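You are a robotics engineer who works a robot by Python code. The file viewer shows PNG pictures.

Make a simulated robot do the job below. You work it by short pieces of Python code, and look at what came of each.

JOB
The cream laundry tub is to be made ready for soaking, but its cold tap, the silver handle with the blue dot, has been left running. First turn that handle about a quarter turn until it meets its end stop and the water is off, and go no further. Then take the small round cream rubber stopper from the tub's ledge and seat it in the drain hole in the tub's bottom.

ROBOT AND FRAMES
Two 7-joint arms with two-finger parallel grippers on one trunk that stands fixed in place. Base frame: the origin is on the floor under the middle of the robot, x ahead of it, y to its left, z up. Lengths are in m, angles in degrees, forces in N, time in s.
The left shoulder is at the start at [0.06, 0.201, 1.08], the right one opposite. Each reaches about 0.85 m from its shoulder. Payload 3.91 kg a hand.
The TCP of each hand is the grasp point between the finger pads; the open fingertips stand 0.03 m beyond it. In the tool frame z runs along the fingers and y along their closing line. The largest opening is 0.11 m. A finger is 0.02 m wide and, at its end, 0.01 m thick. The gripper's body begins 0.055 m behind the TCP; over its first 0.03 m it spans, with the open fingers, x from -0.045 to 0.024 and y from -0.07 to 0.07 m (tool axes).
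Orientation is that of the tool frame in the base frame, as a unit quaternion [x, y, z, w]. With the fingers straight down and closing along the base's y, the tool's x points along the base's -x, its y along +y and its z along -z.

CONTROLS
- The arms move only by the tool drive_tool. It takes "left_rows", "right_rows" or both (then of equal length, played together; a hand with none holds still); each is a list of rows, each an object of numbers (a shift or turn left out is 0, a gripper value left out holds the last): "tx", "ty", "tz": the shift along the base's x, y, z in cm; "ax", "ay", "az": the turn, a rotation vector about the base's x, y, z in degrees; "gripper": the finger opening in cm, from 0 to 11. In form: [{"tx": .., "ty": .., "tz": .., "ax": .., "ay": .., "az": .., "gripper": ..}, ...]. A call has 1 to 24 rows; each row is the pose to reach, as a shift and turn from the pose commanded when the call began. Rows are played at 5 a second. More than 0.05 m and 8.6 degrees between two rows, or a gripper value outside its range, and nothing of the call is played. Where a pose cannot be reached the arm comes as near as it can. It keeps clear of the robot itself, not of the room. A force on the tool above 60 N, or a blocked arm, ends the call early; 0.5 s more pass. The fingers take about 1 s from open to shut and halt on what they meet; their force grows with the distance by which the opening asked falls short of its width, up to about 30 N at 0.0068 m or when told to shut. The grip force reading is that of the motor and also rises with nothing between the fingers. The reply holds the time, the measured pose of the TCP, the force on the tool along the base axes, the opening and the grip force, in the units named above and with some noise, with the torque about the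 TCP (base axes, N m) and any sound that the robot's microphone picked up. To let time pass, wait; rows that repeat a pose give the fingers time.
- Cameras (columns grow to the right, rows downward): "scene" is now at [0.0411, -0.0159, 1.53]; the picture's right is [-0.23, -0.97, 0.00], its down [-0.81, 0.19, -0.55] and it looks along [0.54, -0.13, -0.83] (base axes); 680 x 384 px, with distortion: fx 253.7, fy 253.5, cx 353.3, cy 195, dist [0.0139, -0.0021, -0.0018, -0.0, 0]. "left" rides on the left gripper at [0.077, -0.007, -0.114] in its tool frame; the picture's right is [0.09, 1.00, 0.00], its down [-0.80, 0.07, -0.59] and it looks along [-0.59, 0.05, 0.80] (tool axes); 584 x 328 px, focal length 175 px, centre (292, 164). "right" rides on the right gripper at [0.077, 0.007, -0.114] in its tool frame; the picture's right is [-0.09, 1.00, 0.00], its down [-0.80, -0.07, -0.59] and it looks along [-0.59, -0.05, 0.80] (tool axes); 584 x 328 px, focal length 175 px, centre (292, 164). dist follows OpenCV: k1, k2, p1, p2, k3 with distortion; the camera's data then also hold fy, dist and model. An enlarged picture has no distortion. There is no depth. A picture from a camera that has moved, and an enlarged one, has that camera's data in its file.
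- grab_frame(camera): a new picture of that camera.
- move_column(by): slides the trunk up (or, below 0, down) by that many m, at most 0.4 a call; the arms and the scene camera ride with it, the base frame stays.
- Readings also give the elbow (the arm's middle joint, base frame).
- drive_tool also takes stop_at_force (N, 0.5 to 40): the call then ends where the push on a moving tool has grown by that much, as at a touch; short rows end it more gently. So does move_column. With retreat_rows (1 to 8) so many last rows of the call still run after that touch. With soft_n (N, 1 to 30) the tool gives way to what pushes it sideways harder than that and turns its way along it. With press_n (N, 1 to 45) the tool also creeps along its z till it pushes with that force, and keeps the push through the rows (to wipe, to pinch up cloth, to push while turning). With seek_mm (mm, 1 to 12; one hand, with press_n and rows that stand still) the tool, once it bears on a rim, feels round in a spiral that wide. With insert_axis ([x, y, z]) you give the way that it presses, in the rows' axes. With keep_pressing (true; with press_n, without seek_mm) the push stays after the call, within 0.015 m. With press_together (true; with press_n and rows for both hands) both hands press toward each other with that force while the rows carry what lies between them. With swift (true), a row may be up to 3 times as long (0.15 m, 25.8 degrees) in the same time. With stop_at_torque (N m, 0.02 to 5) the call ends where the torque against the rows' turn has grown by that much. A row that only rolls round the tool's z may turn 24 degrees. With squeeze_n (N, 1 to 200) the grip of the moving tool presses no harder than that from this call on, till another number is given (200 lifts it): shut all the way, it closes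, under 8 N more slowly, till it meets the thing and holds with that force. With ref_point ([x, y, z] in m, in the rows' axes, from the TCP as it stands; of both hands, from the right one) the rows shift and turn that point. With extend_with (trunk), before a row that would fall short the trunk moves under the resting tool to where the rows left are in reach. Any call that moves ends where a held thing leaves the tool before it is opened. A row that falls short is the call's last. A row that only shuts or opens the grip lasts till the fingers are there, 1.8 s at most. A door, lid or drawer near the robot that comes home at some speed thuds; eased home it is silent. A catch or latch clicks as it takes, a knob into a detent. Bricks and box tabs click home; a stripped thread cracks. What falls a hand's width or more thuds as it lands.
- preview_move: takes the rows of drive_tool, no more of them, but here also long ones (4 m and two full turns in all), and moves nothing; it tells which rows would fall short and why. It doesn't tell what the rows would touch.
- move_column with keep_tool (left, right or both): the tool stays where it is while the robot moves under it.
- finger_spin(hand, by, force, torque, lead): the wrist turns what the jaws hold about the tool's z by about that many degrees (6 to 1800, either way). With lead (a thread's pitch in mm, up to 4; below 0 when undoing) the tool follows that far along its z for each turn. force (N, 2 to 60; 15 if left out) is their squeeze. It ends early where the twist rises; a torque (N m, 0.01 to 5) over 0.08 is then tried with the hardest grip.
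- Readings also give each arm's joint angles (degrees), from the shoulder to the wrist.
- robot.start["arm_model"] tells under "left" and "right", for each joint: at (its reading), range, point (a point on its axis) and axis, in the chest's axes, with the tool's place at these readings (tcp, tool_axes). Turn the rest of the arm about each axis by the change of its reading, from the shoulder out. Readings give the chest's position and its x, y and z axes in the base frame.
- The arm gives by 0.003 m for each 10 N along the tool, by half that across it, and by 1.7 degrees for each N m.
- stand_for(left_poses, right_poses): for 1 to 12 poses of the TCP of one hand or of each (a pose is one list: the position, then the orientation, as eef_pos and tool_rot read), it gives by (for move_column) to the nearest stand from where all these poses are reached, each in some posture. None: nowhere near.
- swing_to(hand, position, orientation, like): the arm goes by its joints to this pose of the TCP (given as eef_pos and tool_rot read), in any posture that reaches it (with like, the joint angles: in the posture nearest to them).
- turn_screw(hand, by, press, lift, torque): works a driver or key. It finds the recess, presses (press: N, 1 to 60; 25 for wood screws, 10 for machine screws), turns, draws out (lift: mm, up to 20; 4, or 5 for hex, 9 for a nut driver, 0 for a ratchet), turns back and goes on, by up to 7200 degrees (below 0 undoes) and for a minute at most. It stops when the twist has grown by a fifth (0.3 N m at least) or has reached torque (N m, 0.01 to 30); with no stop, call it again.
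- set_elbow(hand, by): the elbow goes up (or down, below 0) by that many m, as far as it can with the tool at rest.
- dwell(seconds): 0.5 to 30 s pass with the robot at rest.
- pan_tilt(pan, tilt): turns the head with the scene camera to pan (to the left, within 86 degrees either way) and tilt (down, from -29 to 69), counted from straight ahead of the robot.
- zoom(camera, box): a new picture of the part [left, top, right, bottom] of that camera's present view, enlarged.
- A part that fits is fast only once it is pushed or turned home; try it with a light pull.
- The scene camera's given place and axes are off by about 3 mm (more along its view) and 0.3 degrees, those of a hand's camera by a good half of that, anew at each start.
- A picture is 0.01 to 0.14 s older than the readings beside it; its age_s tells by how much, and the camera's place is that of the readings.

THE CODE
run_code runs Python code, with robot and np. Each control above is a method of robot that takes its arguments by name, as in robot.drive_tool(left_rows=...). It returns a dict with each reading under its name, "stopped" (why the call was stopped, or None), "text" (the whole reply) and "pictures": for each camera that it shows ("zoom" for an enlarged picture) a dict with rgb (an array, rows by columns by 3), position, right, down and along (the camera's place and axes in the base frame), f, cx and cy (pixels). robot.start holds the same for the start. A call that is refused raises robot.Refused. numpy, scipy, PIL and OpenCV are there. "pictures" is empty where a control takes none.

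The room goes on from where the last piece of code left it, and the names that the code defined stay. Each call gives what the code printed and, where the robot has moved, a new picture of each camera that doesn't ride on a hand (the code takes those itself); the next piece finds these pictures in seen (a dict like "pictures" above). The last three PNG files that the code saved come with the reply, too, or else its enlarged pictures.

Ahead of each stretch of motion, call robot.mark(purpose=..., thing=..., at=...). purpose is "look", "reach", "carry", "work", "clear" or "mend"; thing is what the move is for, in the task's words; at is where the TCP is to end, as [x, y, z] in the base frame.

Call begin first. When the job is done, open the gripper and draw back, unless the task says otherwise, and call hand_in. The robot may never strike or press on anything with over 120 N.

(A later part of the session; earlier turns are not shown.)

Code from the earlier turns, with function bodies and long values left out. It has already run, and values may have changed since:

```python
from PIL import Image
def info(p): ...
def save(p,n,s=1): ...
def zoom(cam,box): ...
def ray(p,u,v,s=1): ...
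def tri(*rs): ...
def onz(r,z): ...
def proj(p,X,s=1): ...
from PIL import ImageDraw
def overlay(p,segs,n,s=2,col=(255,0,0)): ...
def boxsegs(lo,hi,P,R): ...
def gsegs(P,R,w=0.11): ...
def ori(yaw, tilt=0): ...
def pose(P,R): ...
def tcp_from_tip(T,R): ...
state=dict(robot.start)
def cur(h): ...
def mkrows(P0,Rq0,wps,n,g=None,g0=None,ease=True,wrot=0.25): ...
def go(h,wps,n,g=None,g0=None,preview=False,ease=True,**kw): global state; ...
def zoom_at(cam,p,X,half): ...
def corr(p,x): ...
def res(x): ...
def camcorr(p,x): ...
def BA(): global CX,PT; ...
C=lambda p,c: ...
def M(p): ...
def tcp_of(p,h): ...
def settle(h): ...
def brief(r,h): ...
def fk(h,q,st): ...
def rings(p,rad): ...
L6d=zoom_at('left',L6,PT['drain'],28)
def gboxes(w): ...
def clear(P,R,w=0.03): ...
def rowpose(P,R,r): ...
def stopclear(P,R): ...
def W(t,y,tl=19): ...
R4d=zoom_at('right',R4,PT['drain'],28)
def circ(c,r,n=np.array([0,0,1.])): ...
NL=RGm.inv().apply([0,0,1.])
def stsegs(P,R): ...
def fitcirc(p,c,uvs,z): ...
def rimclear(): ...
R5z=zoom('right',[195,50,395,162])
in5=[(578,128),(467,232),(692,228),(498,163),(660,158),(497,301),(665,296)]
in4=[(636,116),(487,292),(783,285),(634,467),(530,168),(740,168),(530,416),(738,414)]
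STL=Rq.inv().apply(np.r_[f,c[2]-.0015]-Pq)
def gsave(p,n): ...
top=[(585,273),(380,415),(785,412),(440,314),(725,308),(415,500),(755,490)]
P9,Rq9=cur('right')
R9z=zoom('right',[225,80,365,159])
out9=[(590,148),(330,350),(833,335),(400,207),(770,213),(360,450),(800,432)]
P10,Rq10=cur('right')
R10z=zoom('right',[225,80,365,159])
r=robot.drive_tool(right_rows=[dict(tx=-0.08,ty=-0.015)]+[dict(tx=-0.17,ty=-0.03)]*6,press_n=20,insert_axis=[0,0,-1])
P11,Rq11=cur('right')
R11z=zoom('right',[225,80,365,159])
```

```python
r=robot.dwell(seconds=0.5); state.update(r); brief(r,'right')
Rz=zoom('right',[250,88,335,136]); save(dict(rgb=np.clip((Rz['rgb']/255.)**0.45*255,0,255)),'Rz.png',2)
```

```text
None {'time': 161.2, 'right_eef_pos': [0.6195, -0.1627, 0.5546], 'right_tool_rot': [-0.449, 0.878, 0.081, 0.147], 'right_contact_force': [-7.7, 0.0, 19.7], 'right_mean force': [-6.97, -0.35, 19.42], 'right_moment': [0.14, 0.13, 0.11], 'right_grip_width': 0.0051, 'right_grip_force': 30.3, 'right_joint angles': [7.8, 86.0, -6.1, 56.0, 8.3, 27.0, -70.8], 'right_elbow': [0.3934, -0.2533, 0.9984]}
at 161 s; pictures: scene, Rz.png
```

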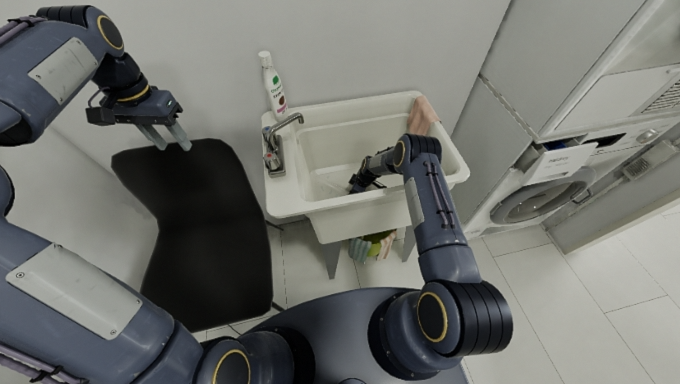

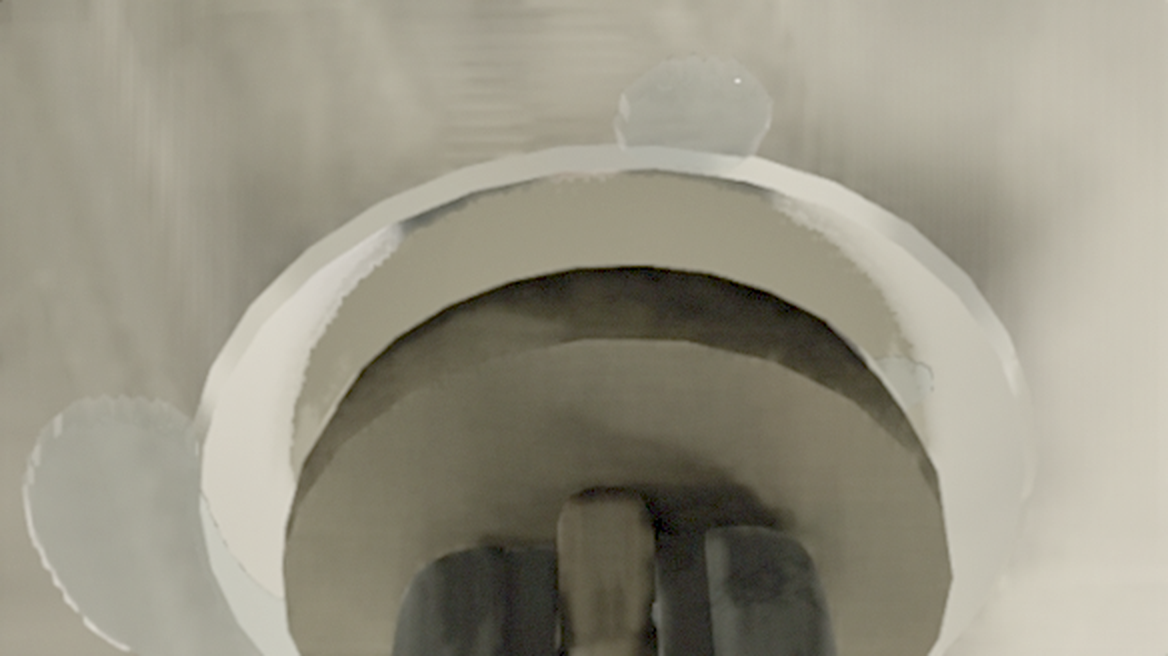

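```python
r=robot.drive_tool(right_rows=[dict(tz=0.35,tx=0.04)]+[dict(tz=0.7,tx=0.08)]*3); state.update(r); brief(r,'right')
for i in range(3):
    fz=r['right_mean force'][2]
    if fz<-1.5 or r['right_eef_pos'][2]>0.5562: break
    r=robot.drive_tool(right_rows=[dict(tz=float(min(0.3,(fz+3)*0.04)))]*3); state.update(r); brief(r,'right')
R12=settle('right'); P12,Rq12=cur('right'); print('stopper',P12+Rq12.apply(STL),Rq12.apply(NL))
R12z=zoom('right',[225,80,365,159]); gsave(R12z,'R12z.png')
```

```text
None {'time': 166.3, 'right_eef_pos': [0.6195, -0.1626, 0.5548], 'right_tool_rot': [-0.448, 0.878, 0.079, 0.147], 'right_contact_force': [-1.4, 0.7, 2.6], 'right_mean force': [-1.79, 0.47, 3.0], 'right_moment': [0.07, 0.09, 0.1], 'right_grip_width': 0.0051, 'right_grip_force': 29.9, 'right_joint angles': [7.6, 85.6, -6.2, 56.7, 8.3, 26.5, -70.6], 'right_elbow': [0.3951, -0.2503, 0.9993], "right joints allow a turn about the tool's z of": [270.0, -130.0]}
None {'time': 167.1, 'right_eef_pos': [0.6194, -0.1625, 0.555], 'right_tool_rot': [-0.448, 0.878, 0.079, 0.147], 'right_contact_force': [1.6, 0.8, -0.7], 'right_mean force': [0.89, 1.74, -1.29], 'right_moment': [0.03, -0.04, 0.08], 'right_grip_width': 0.0051, 'right_grip_force': 29.9, 'right_joint angles': [7.6, 85.5, -6.2, 57.0, 8.2, 26.3, -70.5], 'right_elbow': [0.3938, -0.2503, 1.0006], "right joints allow a turn about the tool's z of": [270.0, -130.0]}
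None {'time': 167.9, 'right_eef_pos': [0.6186, -0.1619, 0.5567], 'right_tool_rot': [-0.447, 0.879, 0.079, 0.148], 'right_contact_force': [1.4, 0.7, -1.0], 'right_mean force': [0.92, 1.21, -0.66], 'right_moment': [0.02, -0.04, 0.01], 'right_grip_width': 0.0051, 'right_grip_force': 30.0, 'right_joint angles': [7.5, 85.3, -6.3, 57.3, 8.3, 26.2, -70.3], 'right_elbow': [0.3921, -0.254, 1.0022], "right joints allow a turn about the tool's z of": [270.0, -130.0]}
stopper [ 0.62239359 -0.15618934  0.52425015] [ 1.72314718e-03 -8.46224728e-04  9.99998157e-01]
at 168 s; pictures: scene, R12z.png
```

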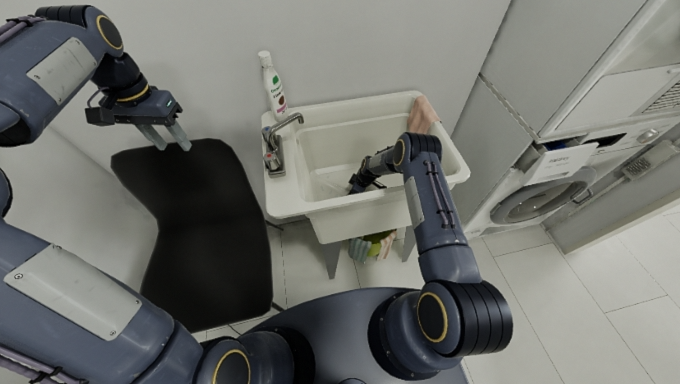

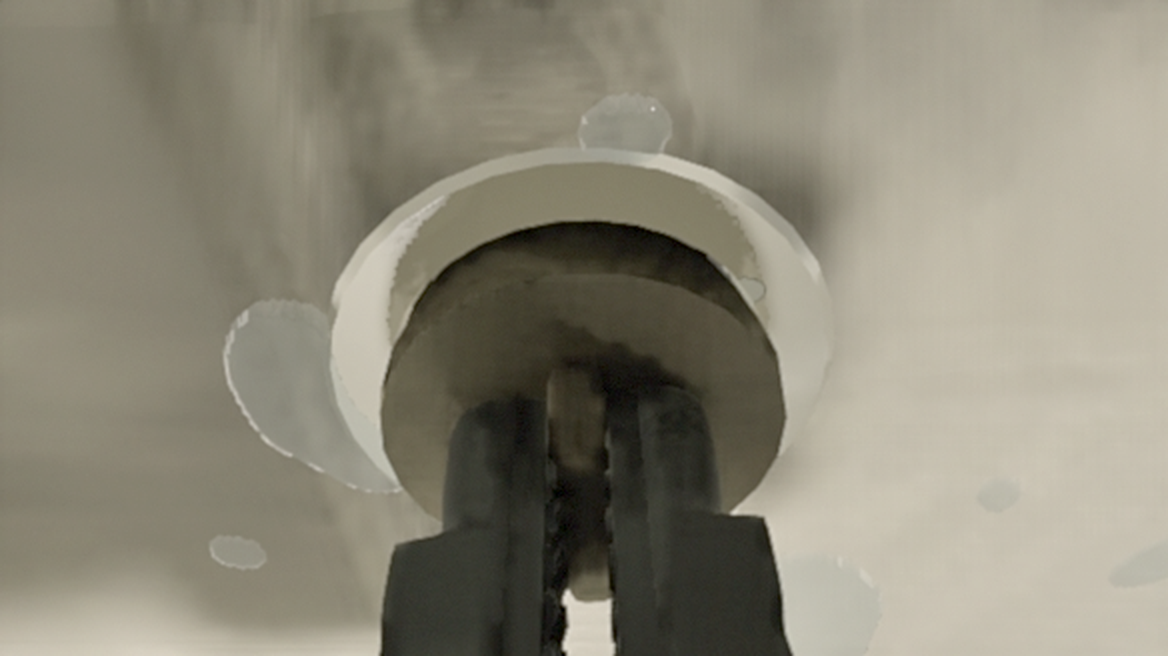

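```python
def crop(p,box,n,k=5):
    im=Image.fromarray(np.asarray(p['rgb']).astype(np.uint8)).crop(box); im.resize((im.width*k,im.height*k),Image.LANCZOS).save(n)
cs={'R4':(R4d,'r',np.r_[fitcirc(R4d,'r',in4,.512)[0],.512],(632,267)),'R5':(R5z,'r',np.r_[fitcirc(R5z,'r',in5,.510)[0],.510],(579,207)),
 'L6':(L6d,'l',np.r_[fitcirc(L6d,'l',[(555,245),(490,305),(606,430),(676,365),(512,258),(660,413)],.512)[0],.512],(603,327))}
for k,(p,c_,ce,uv) in cs.items():
    X=tri(ray(C(p,c_),*uv,2),(ce,np.array([0,0,1.]))); print(k,'strainer depth',X[0][2]-ce[2],X[1])
    q=C(p,c_); s=6
    im=Image.fromarray(np.asarray(p['rgb']).astype(np.uint8)); im=im.resize((im.width*s,im.height*s),Image.LANCZOS); d=ImageDraw.Draw(im)
    for rr,dz,col in((.0219,0,(255,0,0)),(.0219,-.014,(0,255,0)),(.0205,-.014,(0,0,255))):
        for X in circ(ce+[0,0,dz],rr):
            u,v=proj(q,X,s); d.ellipse([u-1.5,v-1.5,u+1.5,v+1.5],fill=col)
    u,v=proj(q,ce,s); h=560 if k=='R4' else 400
    im.crop((int(u-h),int(v-h),int(u+h),int(v+h))).save(k+'c.png')
```

```text
R4 strainer depth -0.013300000000000034 [0.0001, 0.0001]
R5 strainer depth -0.011199999999999988 [0.0001, 0.0001]
L6 strainer depth -0.01200000000000001 [0.0, 0.0]
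at 168 s; pictures: R4c.png, R5c.png, L6c.png
```

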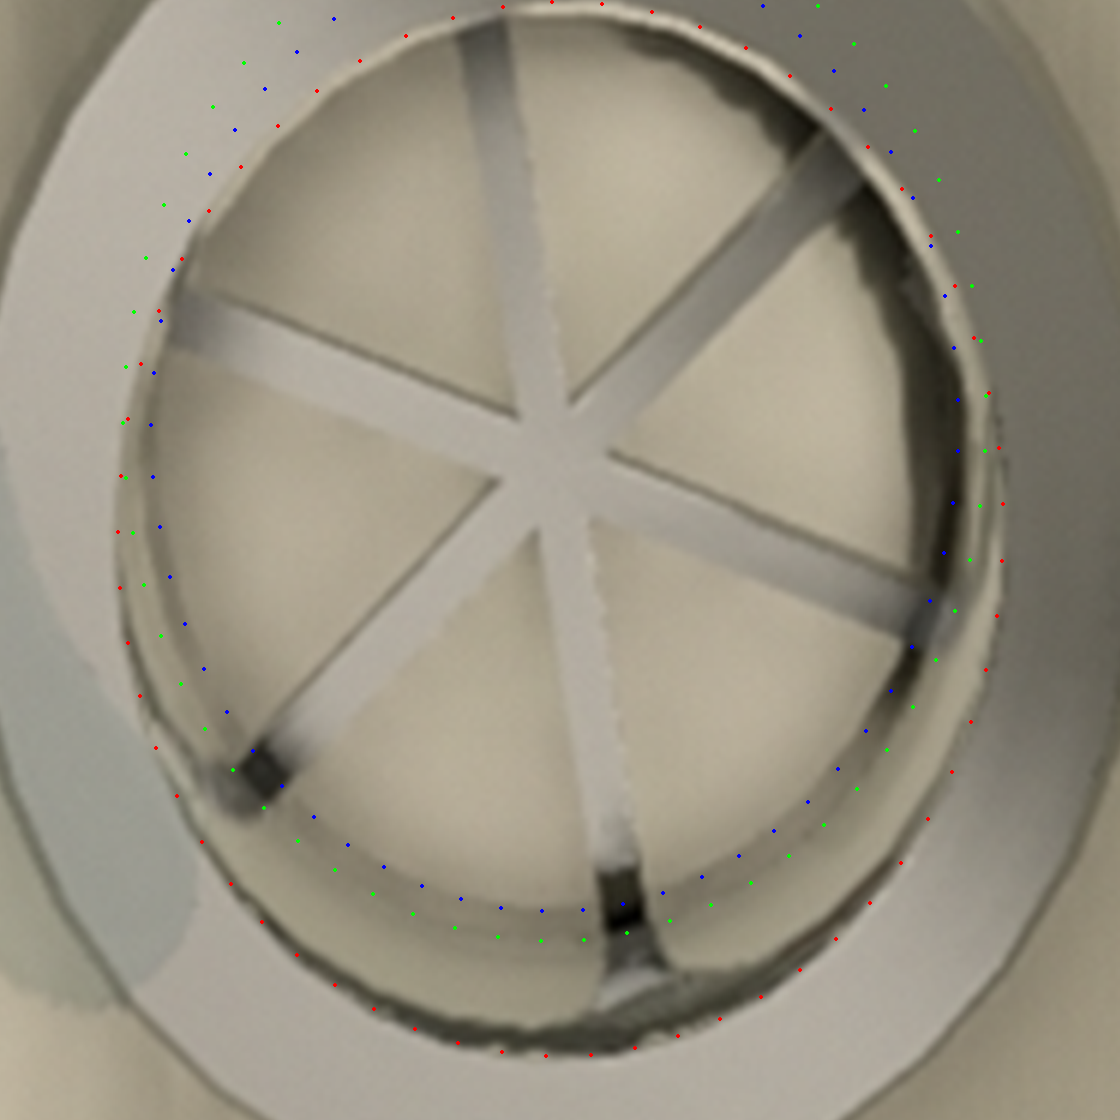

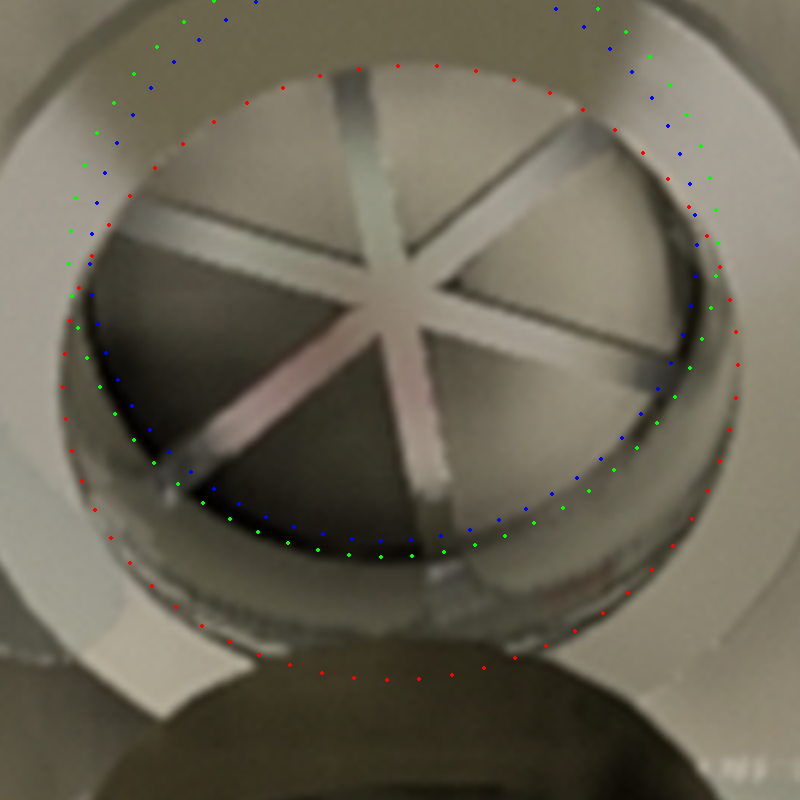

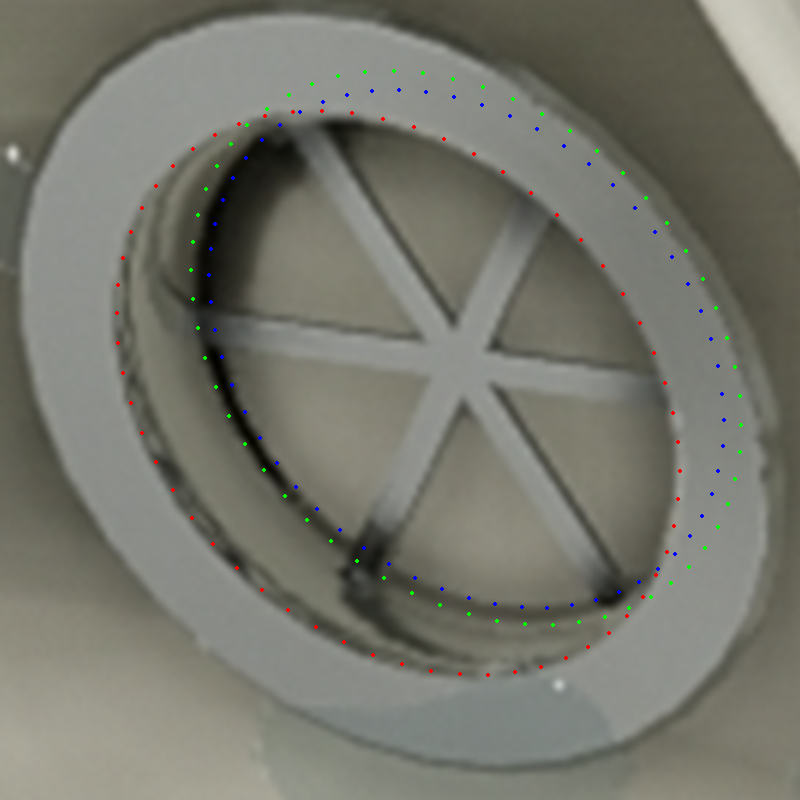

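```python
robot.mark(purpose='work',thing='rubber stopper',at=[0.6194,-0.1626,0.553])
r=robot.drive_tool(right_rows=[dict(tz=0)]*4,press_n=30,insert_axis=[0,0,-1],seek_mm=3); state.update(r); print(r['text']); print('rim',rimclear())
R13=settle('right'); P13,Rq13=cur('right'); print('stopper',P13+Rq13.apply(STL),Rq13.apply(NL))
R13z=zoom('right',[225,80,365,159]); gsave(R13z,'R13z.png')
```

```text
time: 177.8
left_eef_pos: [0.5282, 0.2792, 1.0411]
left_tool_rot: [0.131, 0.991, -0.001, -0.001]
left_contact_force: [-0.5, 0.0, -0.8]
left_mean force: [-0.08, 0.01, -0.03]
left_moment: [0.02, -0.01, -0.04]
left_grip_width: 0.0449
left_grip_force: 0.1
left_joint angles: [-2.3, 27.6, -0.6, 68.0, -19.8, 85.4, -11.6]
left_elbow: [0.218, 0.2985, 1.2734]
right_eef_pos: [0.6184, -0.164, 0.5539]
right_tool_rot: [-0.45, 0.873, 0.091, 0.166]
right_contact_force: [-1.9, -1.0, 3.2]
right_mean force: [-0.04, 0.45, 8.19]
right_moment: [0.0, 0.06, 0.02]
right_grip_width: 0.0048
right_grip_force: 30.0
right_joint angles: [10.6, 85.2, -2.5, 57.7, 7.4, 25.1, -73.8]
right_elbow: [0.388, -0.2677, 0.997]
right joints allow a turn about the tool's z of: [270.0, -130.0]
the right tool went since the first touch: [-0.0008, -0.0014, -0.0007]
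trunk travel left (down, up): [-0.434, 0.156]
chest position: [0.0028, 0.0006, 0.9896]
chest axes: [[1.0, -0.0001, -0.0022], [0.0001, 1.0, -0.0002], [0.0022, 0.0002, 1.0]]
head pan, tilt: [-13.2, 56.3]
stopped in row 4 (right hand): it sank and bears again, or is held from two sides; the commanded pose is now the measured one
rim (0.0592, 0.165)
stopper [ 0.62143108 -0.1554932   0.52281162] [-0.02238328 -0.04203881  0.99886522]
at 178 s; pictures: scene, R13z.png
```

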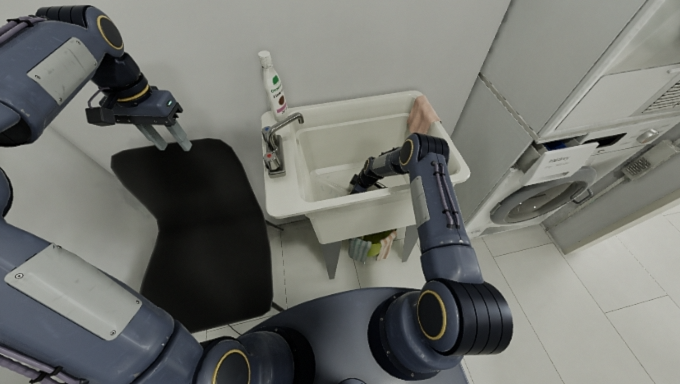

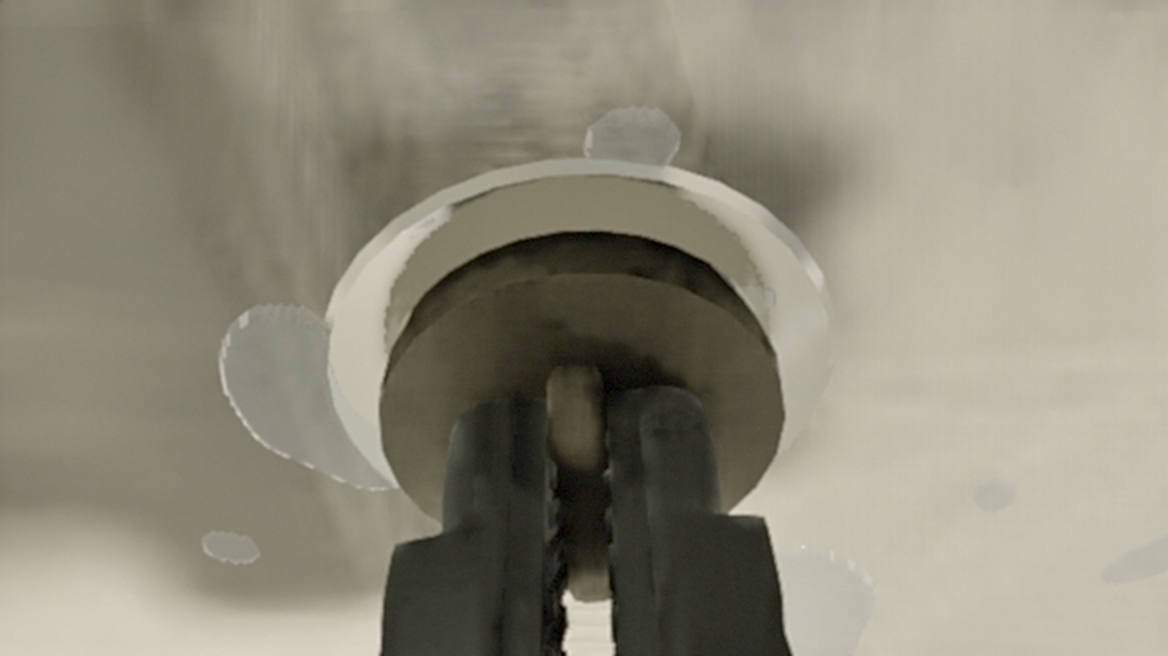

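```python
n=Rq13.apply(NL); dv=np.degrees(np.cross(n,[0,0,1.]))
rows=[dict(ax=float(dv[0]*k),ay=float(dv[1]*k),tx=-0.1*k,ty=0.15*k) for k in (0.33,0.66,1,1,1,1)]
r=robot.drive_tool(right_rows=rows,press_n=16,insert_axis=[0,0,-1]); state.update(r); brief(r,'right')
R14=settle('right'); P14,Rq14=cur('right'); print('stopper',P14+Rq14.apply(STL),Rq14.apply(NL))
R14z=zoom('right',[225,80,365,159]); gsave(R14z,'R14z.png')
```

```text
None {'time': 183.5, 'right_eef_pos': [0.6192, -0.1618, 0.5545], 'right_tool_rot': [-0.455, 0.874, 0.081, 0.152], 'right_contact_force': [-2.7, -2.1, 14.6], 'right_mean force': [-2.63, -1.67, 16.45], 'right_moment': [0.1, 0.0, 0.03], 'right_grip_width': 0.0048, 'right_grip_force': 30.3, 'right_joint angles': [8.6, 85.6, -4.9, 56.8, 7.0, 26.0, -71.4], 'right_elbow': [0.3941, -0.2556, 0.9982], "right joints allow a turn about the tool's z of": [270.0, -130.0]}
stopper [ 0.62324384 -0.1554512   0.5232528 ] [-0.00824375 -0.0079555   0.99993437]
at 184 s; pictures: scene, R14z.png
```

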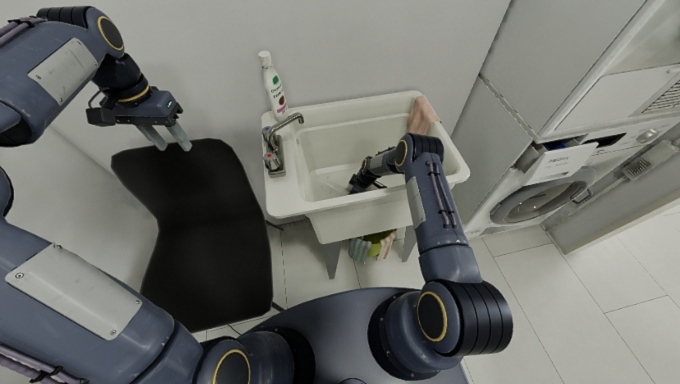

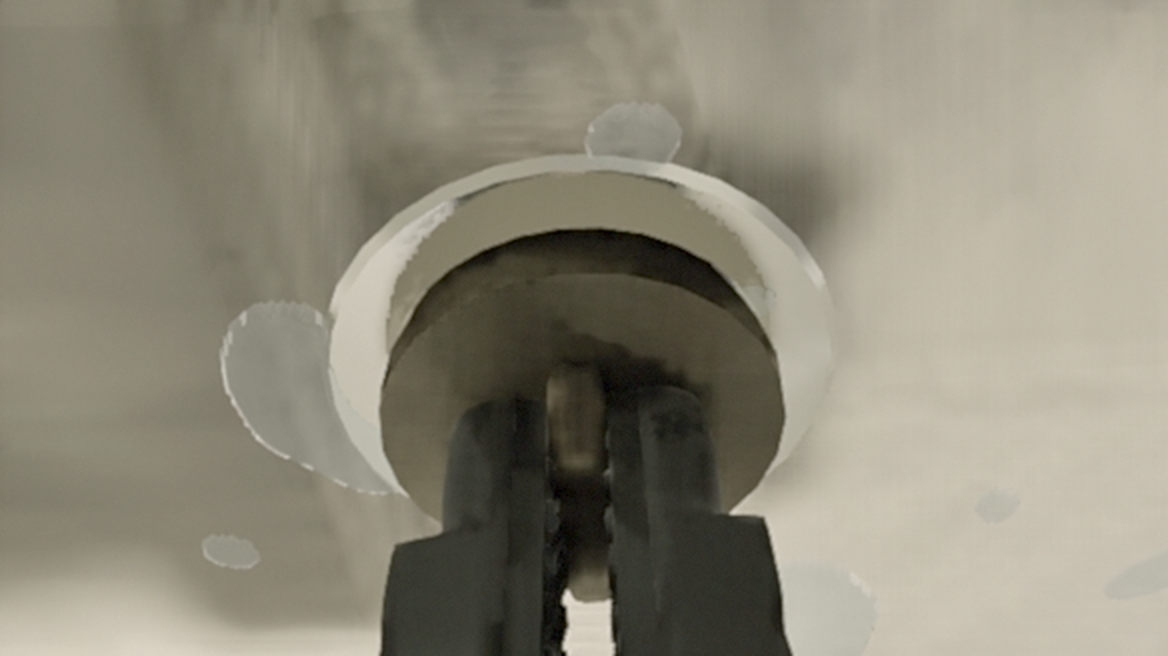

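```python
robot.mark(purpose='clear',thing='rubber stopper',at=[0.56,-0.19,0.98])
r=robot.drive_tool(right_rows=[dict(tz=0.3,tx=0.06,ty=-0.02),dict(tz=0.62,tx=0.12,ty=-0.05),dict(tz=0.62,tx=0.12,ty=-0.05,gripper=3.0)]); state.update(r); brief(r,'right')
if r['right_grip_width']>0.02:
    r=robot.drive_tool(right_rows=[dict(tz=1.0),dict(tz=3,gripper=4),dict(tz=6,tx=-0.5,ty=-0.5,gripper=5.5),dict(tz=9,tx=-1,ty=-1,gripper=7)]); state.update(r); brief(r,'right')
R15=settle('right'); R15z=zoom_at('right',R15,[.624,-.154,.52],32); gsave(R15z,'R15z.png')
```

```text
None {'time': 185.1, 'right_eef_pos': [0.6195, -0.1624, 0.5543], 'right_tool_rot': [-0.454, 0.875, 0.078, 0.148], 'right_contact_force': [0.1, -0.2, 0.6], 'right_moment': [-0.04, 0.02, 0.01], 'right_grip_width': 0.0298, 'right_grip_force': 0.1, 'right_joint angles': [7.9, 85.7, -5.5, 56.6, 6.9, 26.3, -70.6], 'right_elbow': [0.3933, -0.2528, 1.0], "right joints allow a turn about the tool's z of": [270.0, -130.0]}
None {'time': 186.5, 'right_eef_pos': [0.6093, -0.1717, 0.6458], 'right_tool_rot': [-0.454, 0.875, 0.077, 0.148], 'right_contact_force': [-0.6, -0.3, 0.0], 'right_moment': [-0.02, 0.02, 0.01], 'right_grip_width': 0.0697, 'right_grip_force': 0.1, 'right_joint angles': [5.1, 70.9, -5.9, 70.8, 6.2, 27.0, -68.5], 'right_elbow': [0.3771, -0.266, 1.0832], "right joints allow a turn about the tool's z of": [270.0, -140.0]}
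at 187 s; pictures: scene, R15z.png
```

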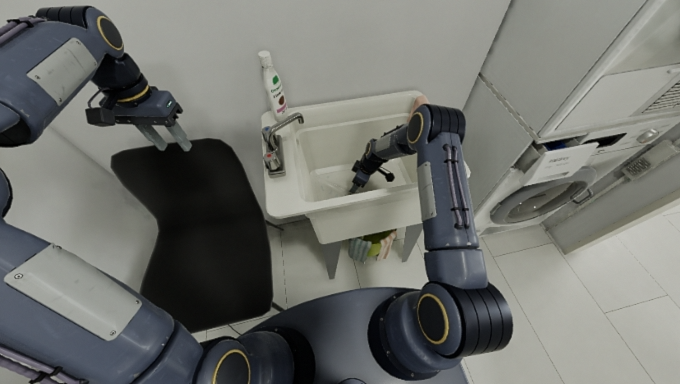

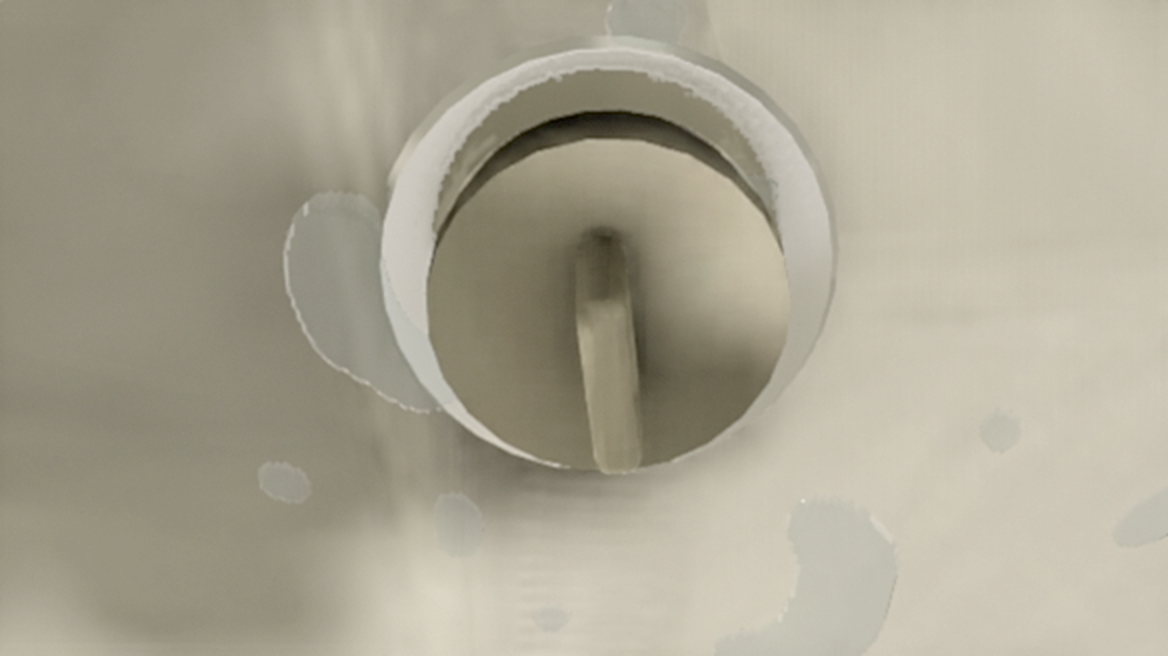

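```python
ring=[(610,50),(381,262),(833,258),(440,120),(782,120),(425,385),(500,446),(790,378)]
tp=[(610,138),(427,305),(790,305),(610,470),(478,189),(738,187),(480,423),(738,423)]
ce,rr=fitcirc(R15z,'r',ring,.512);print(ce,rr)
for z in (.518,.520,.522,.524): print(z,fitcirc(R15z,'r',tp,z))
overlay(C(R15z,'r'),[circ([*ce,.512],rr),circ([*ce,.5215],.0229),[np.r_[ce,.5375]+s*.0115*np.array([np.cos(.96),np.sin(.96),0]) for s in(-1,1)]],'o1.png')
settle('right')
wO=[([0.585,-0.185,0.83],ori(48,19)),([0.52,-0.21,1.0],ori(35,17))]
go('right',wO,11,g=11,g0=7,preview=True);
```

```text
[ 0.6237 -0.1533] 0.029
0.518 (array([ 0.6245, -0.1521]), np.float64(0.0232))
0.52 (array([ 0.6238, -0.1531]), np.float64(0.023))
0.522 (array([ 0.623 , -0.1541]), np.float64(0.0228))
0.524 (array([ 0.6221, -0.1552]), np.float64(0.0225))
every row is in reach
at 191 s; pictures: scene, o1.png
```

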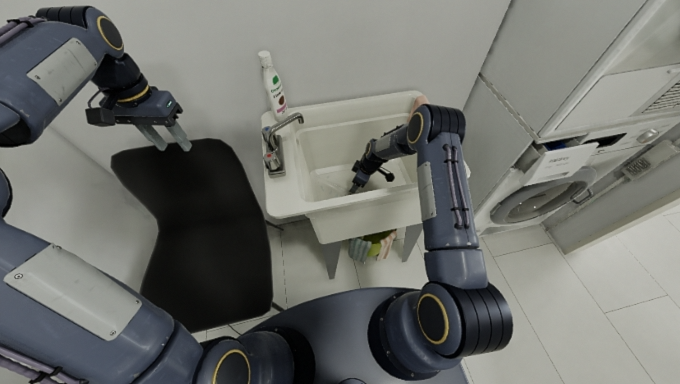

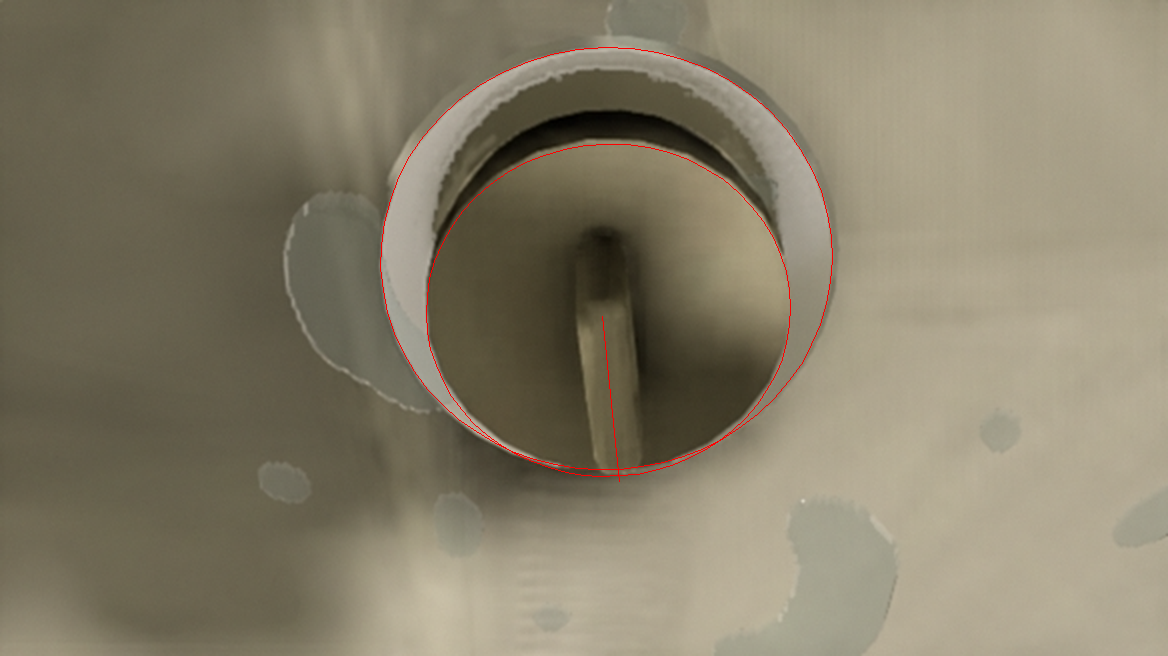

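```python
robot.mark(purpose='clear',thing='rubber stopper',at=[0.52,-0.21,1.0])
r=go('right',wO,11,g=11,g0=7)
F1=zoom('scene',[240,40,480,230]); save(F1,'F1.png',2)
R16=settle('right'); F2=zoom_at('right',R16,[.624,-.154,.52],28); save(F2,'F2.png',2)
Lx=settle('left'); F3=zoom_at('left',Lx,[.63,.06,.92],60); save(F3,'F3.png',2)
```

```text
time: 194.5
left_eef_pos: [0.5283, 0.2798, 1.0399]
left_tool_rot: [0.132, 0.991, -0.001, -0.001]
left_contact_force: [0.7, -0.3, 1.1]
left_moment: [0.0, -0.02, 0.03]
left_grip_width: 0.0449
left_grip_force: 0.0
left_joint angles: [-2.2, 27.6, -0.6, 68.2, -19.8, 85.1, -11.6]
left_elbow: [0.2202, 0.2993, 1.2738]
right_eef_pos: [0.5233, -0.2105, 1.0002]
right_tool_rot: [-0.298, 0.943, 0.043, 0.139]
right_contact_force: [-0.5, 0.2, -0.1]
right_moment: [0.01, 0.0, -0.02]
right_grip_width: 0.1077
right_grip_force: 0.0
right_joint angles: [-21.3, 22.2, -23.0, 89.0, -2.1, 56.7, -35.6]
right_elbow: [0.1792, -0.2648, 1.3014]
right joints allow a turn about the tool's z of: [250.0, -150.0]
trunk travel left (down, up): [-0.434, 0.156]
chest position: [0.0021, 0.0016, 0.9903]
chest axes: [[1.0, 0.0, -0.002], [0.0, 1.0, -0.0001], [0.002, 0.0001, 1.0]]
head pan, tilt: [-13.2, 56.3]
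at 196 s; pictures: scene, F1.png, F2.png, F3.png
```

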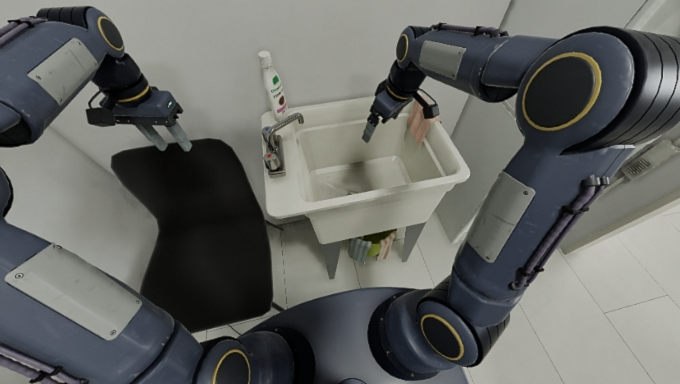

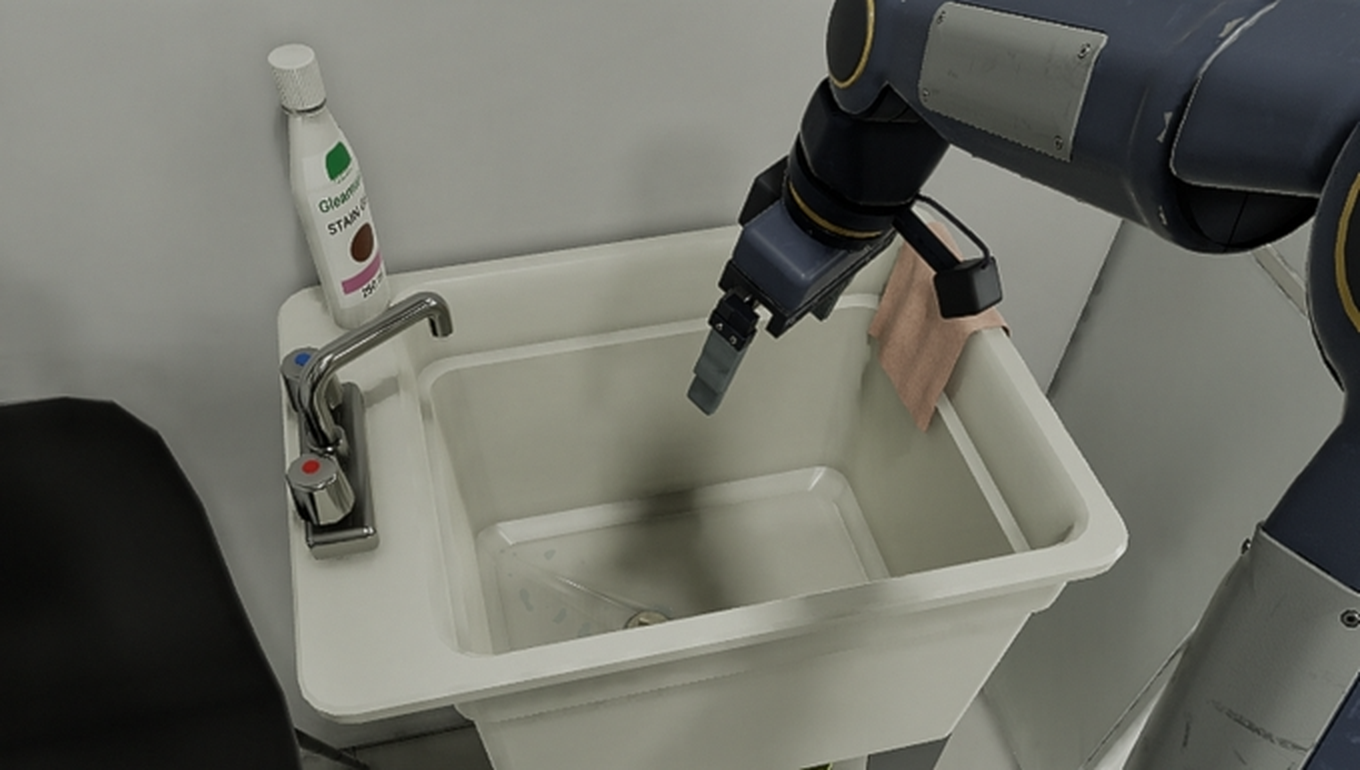

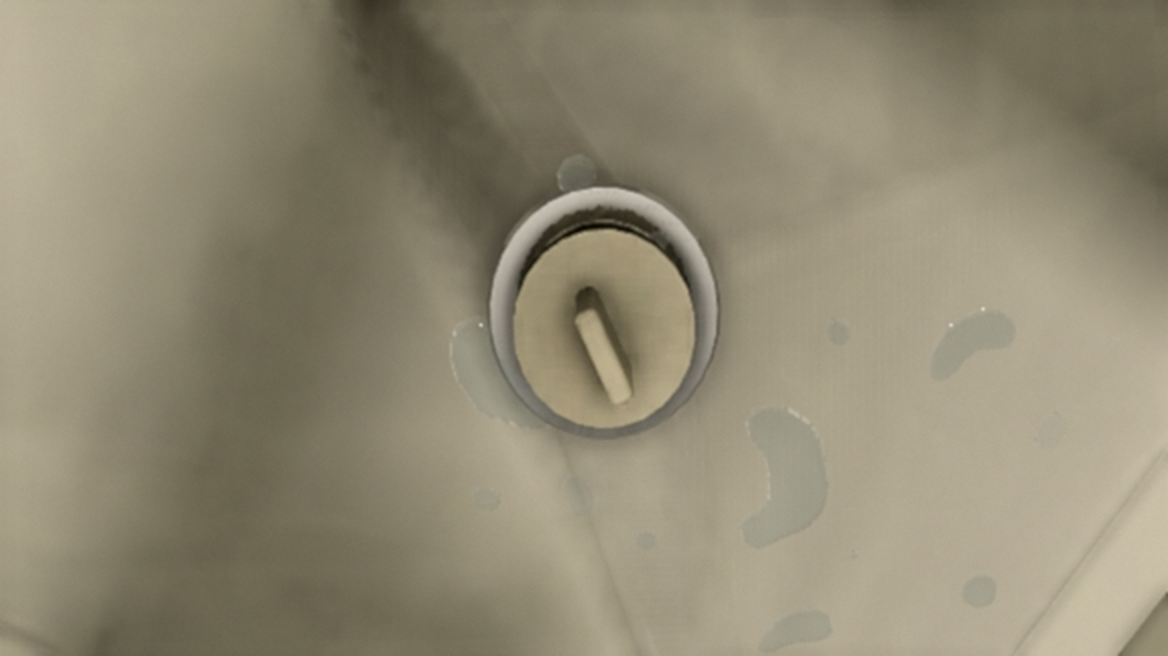

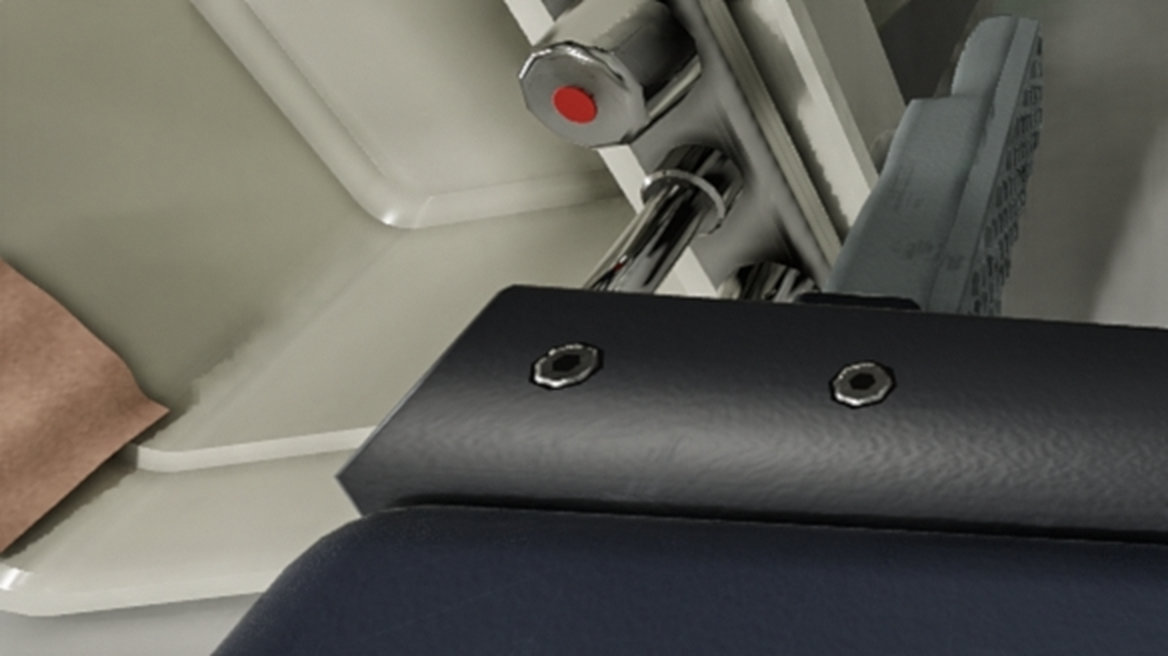

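Request:
hand_in()

```text
Handed in.
```

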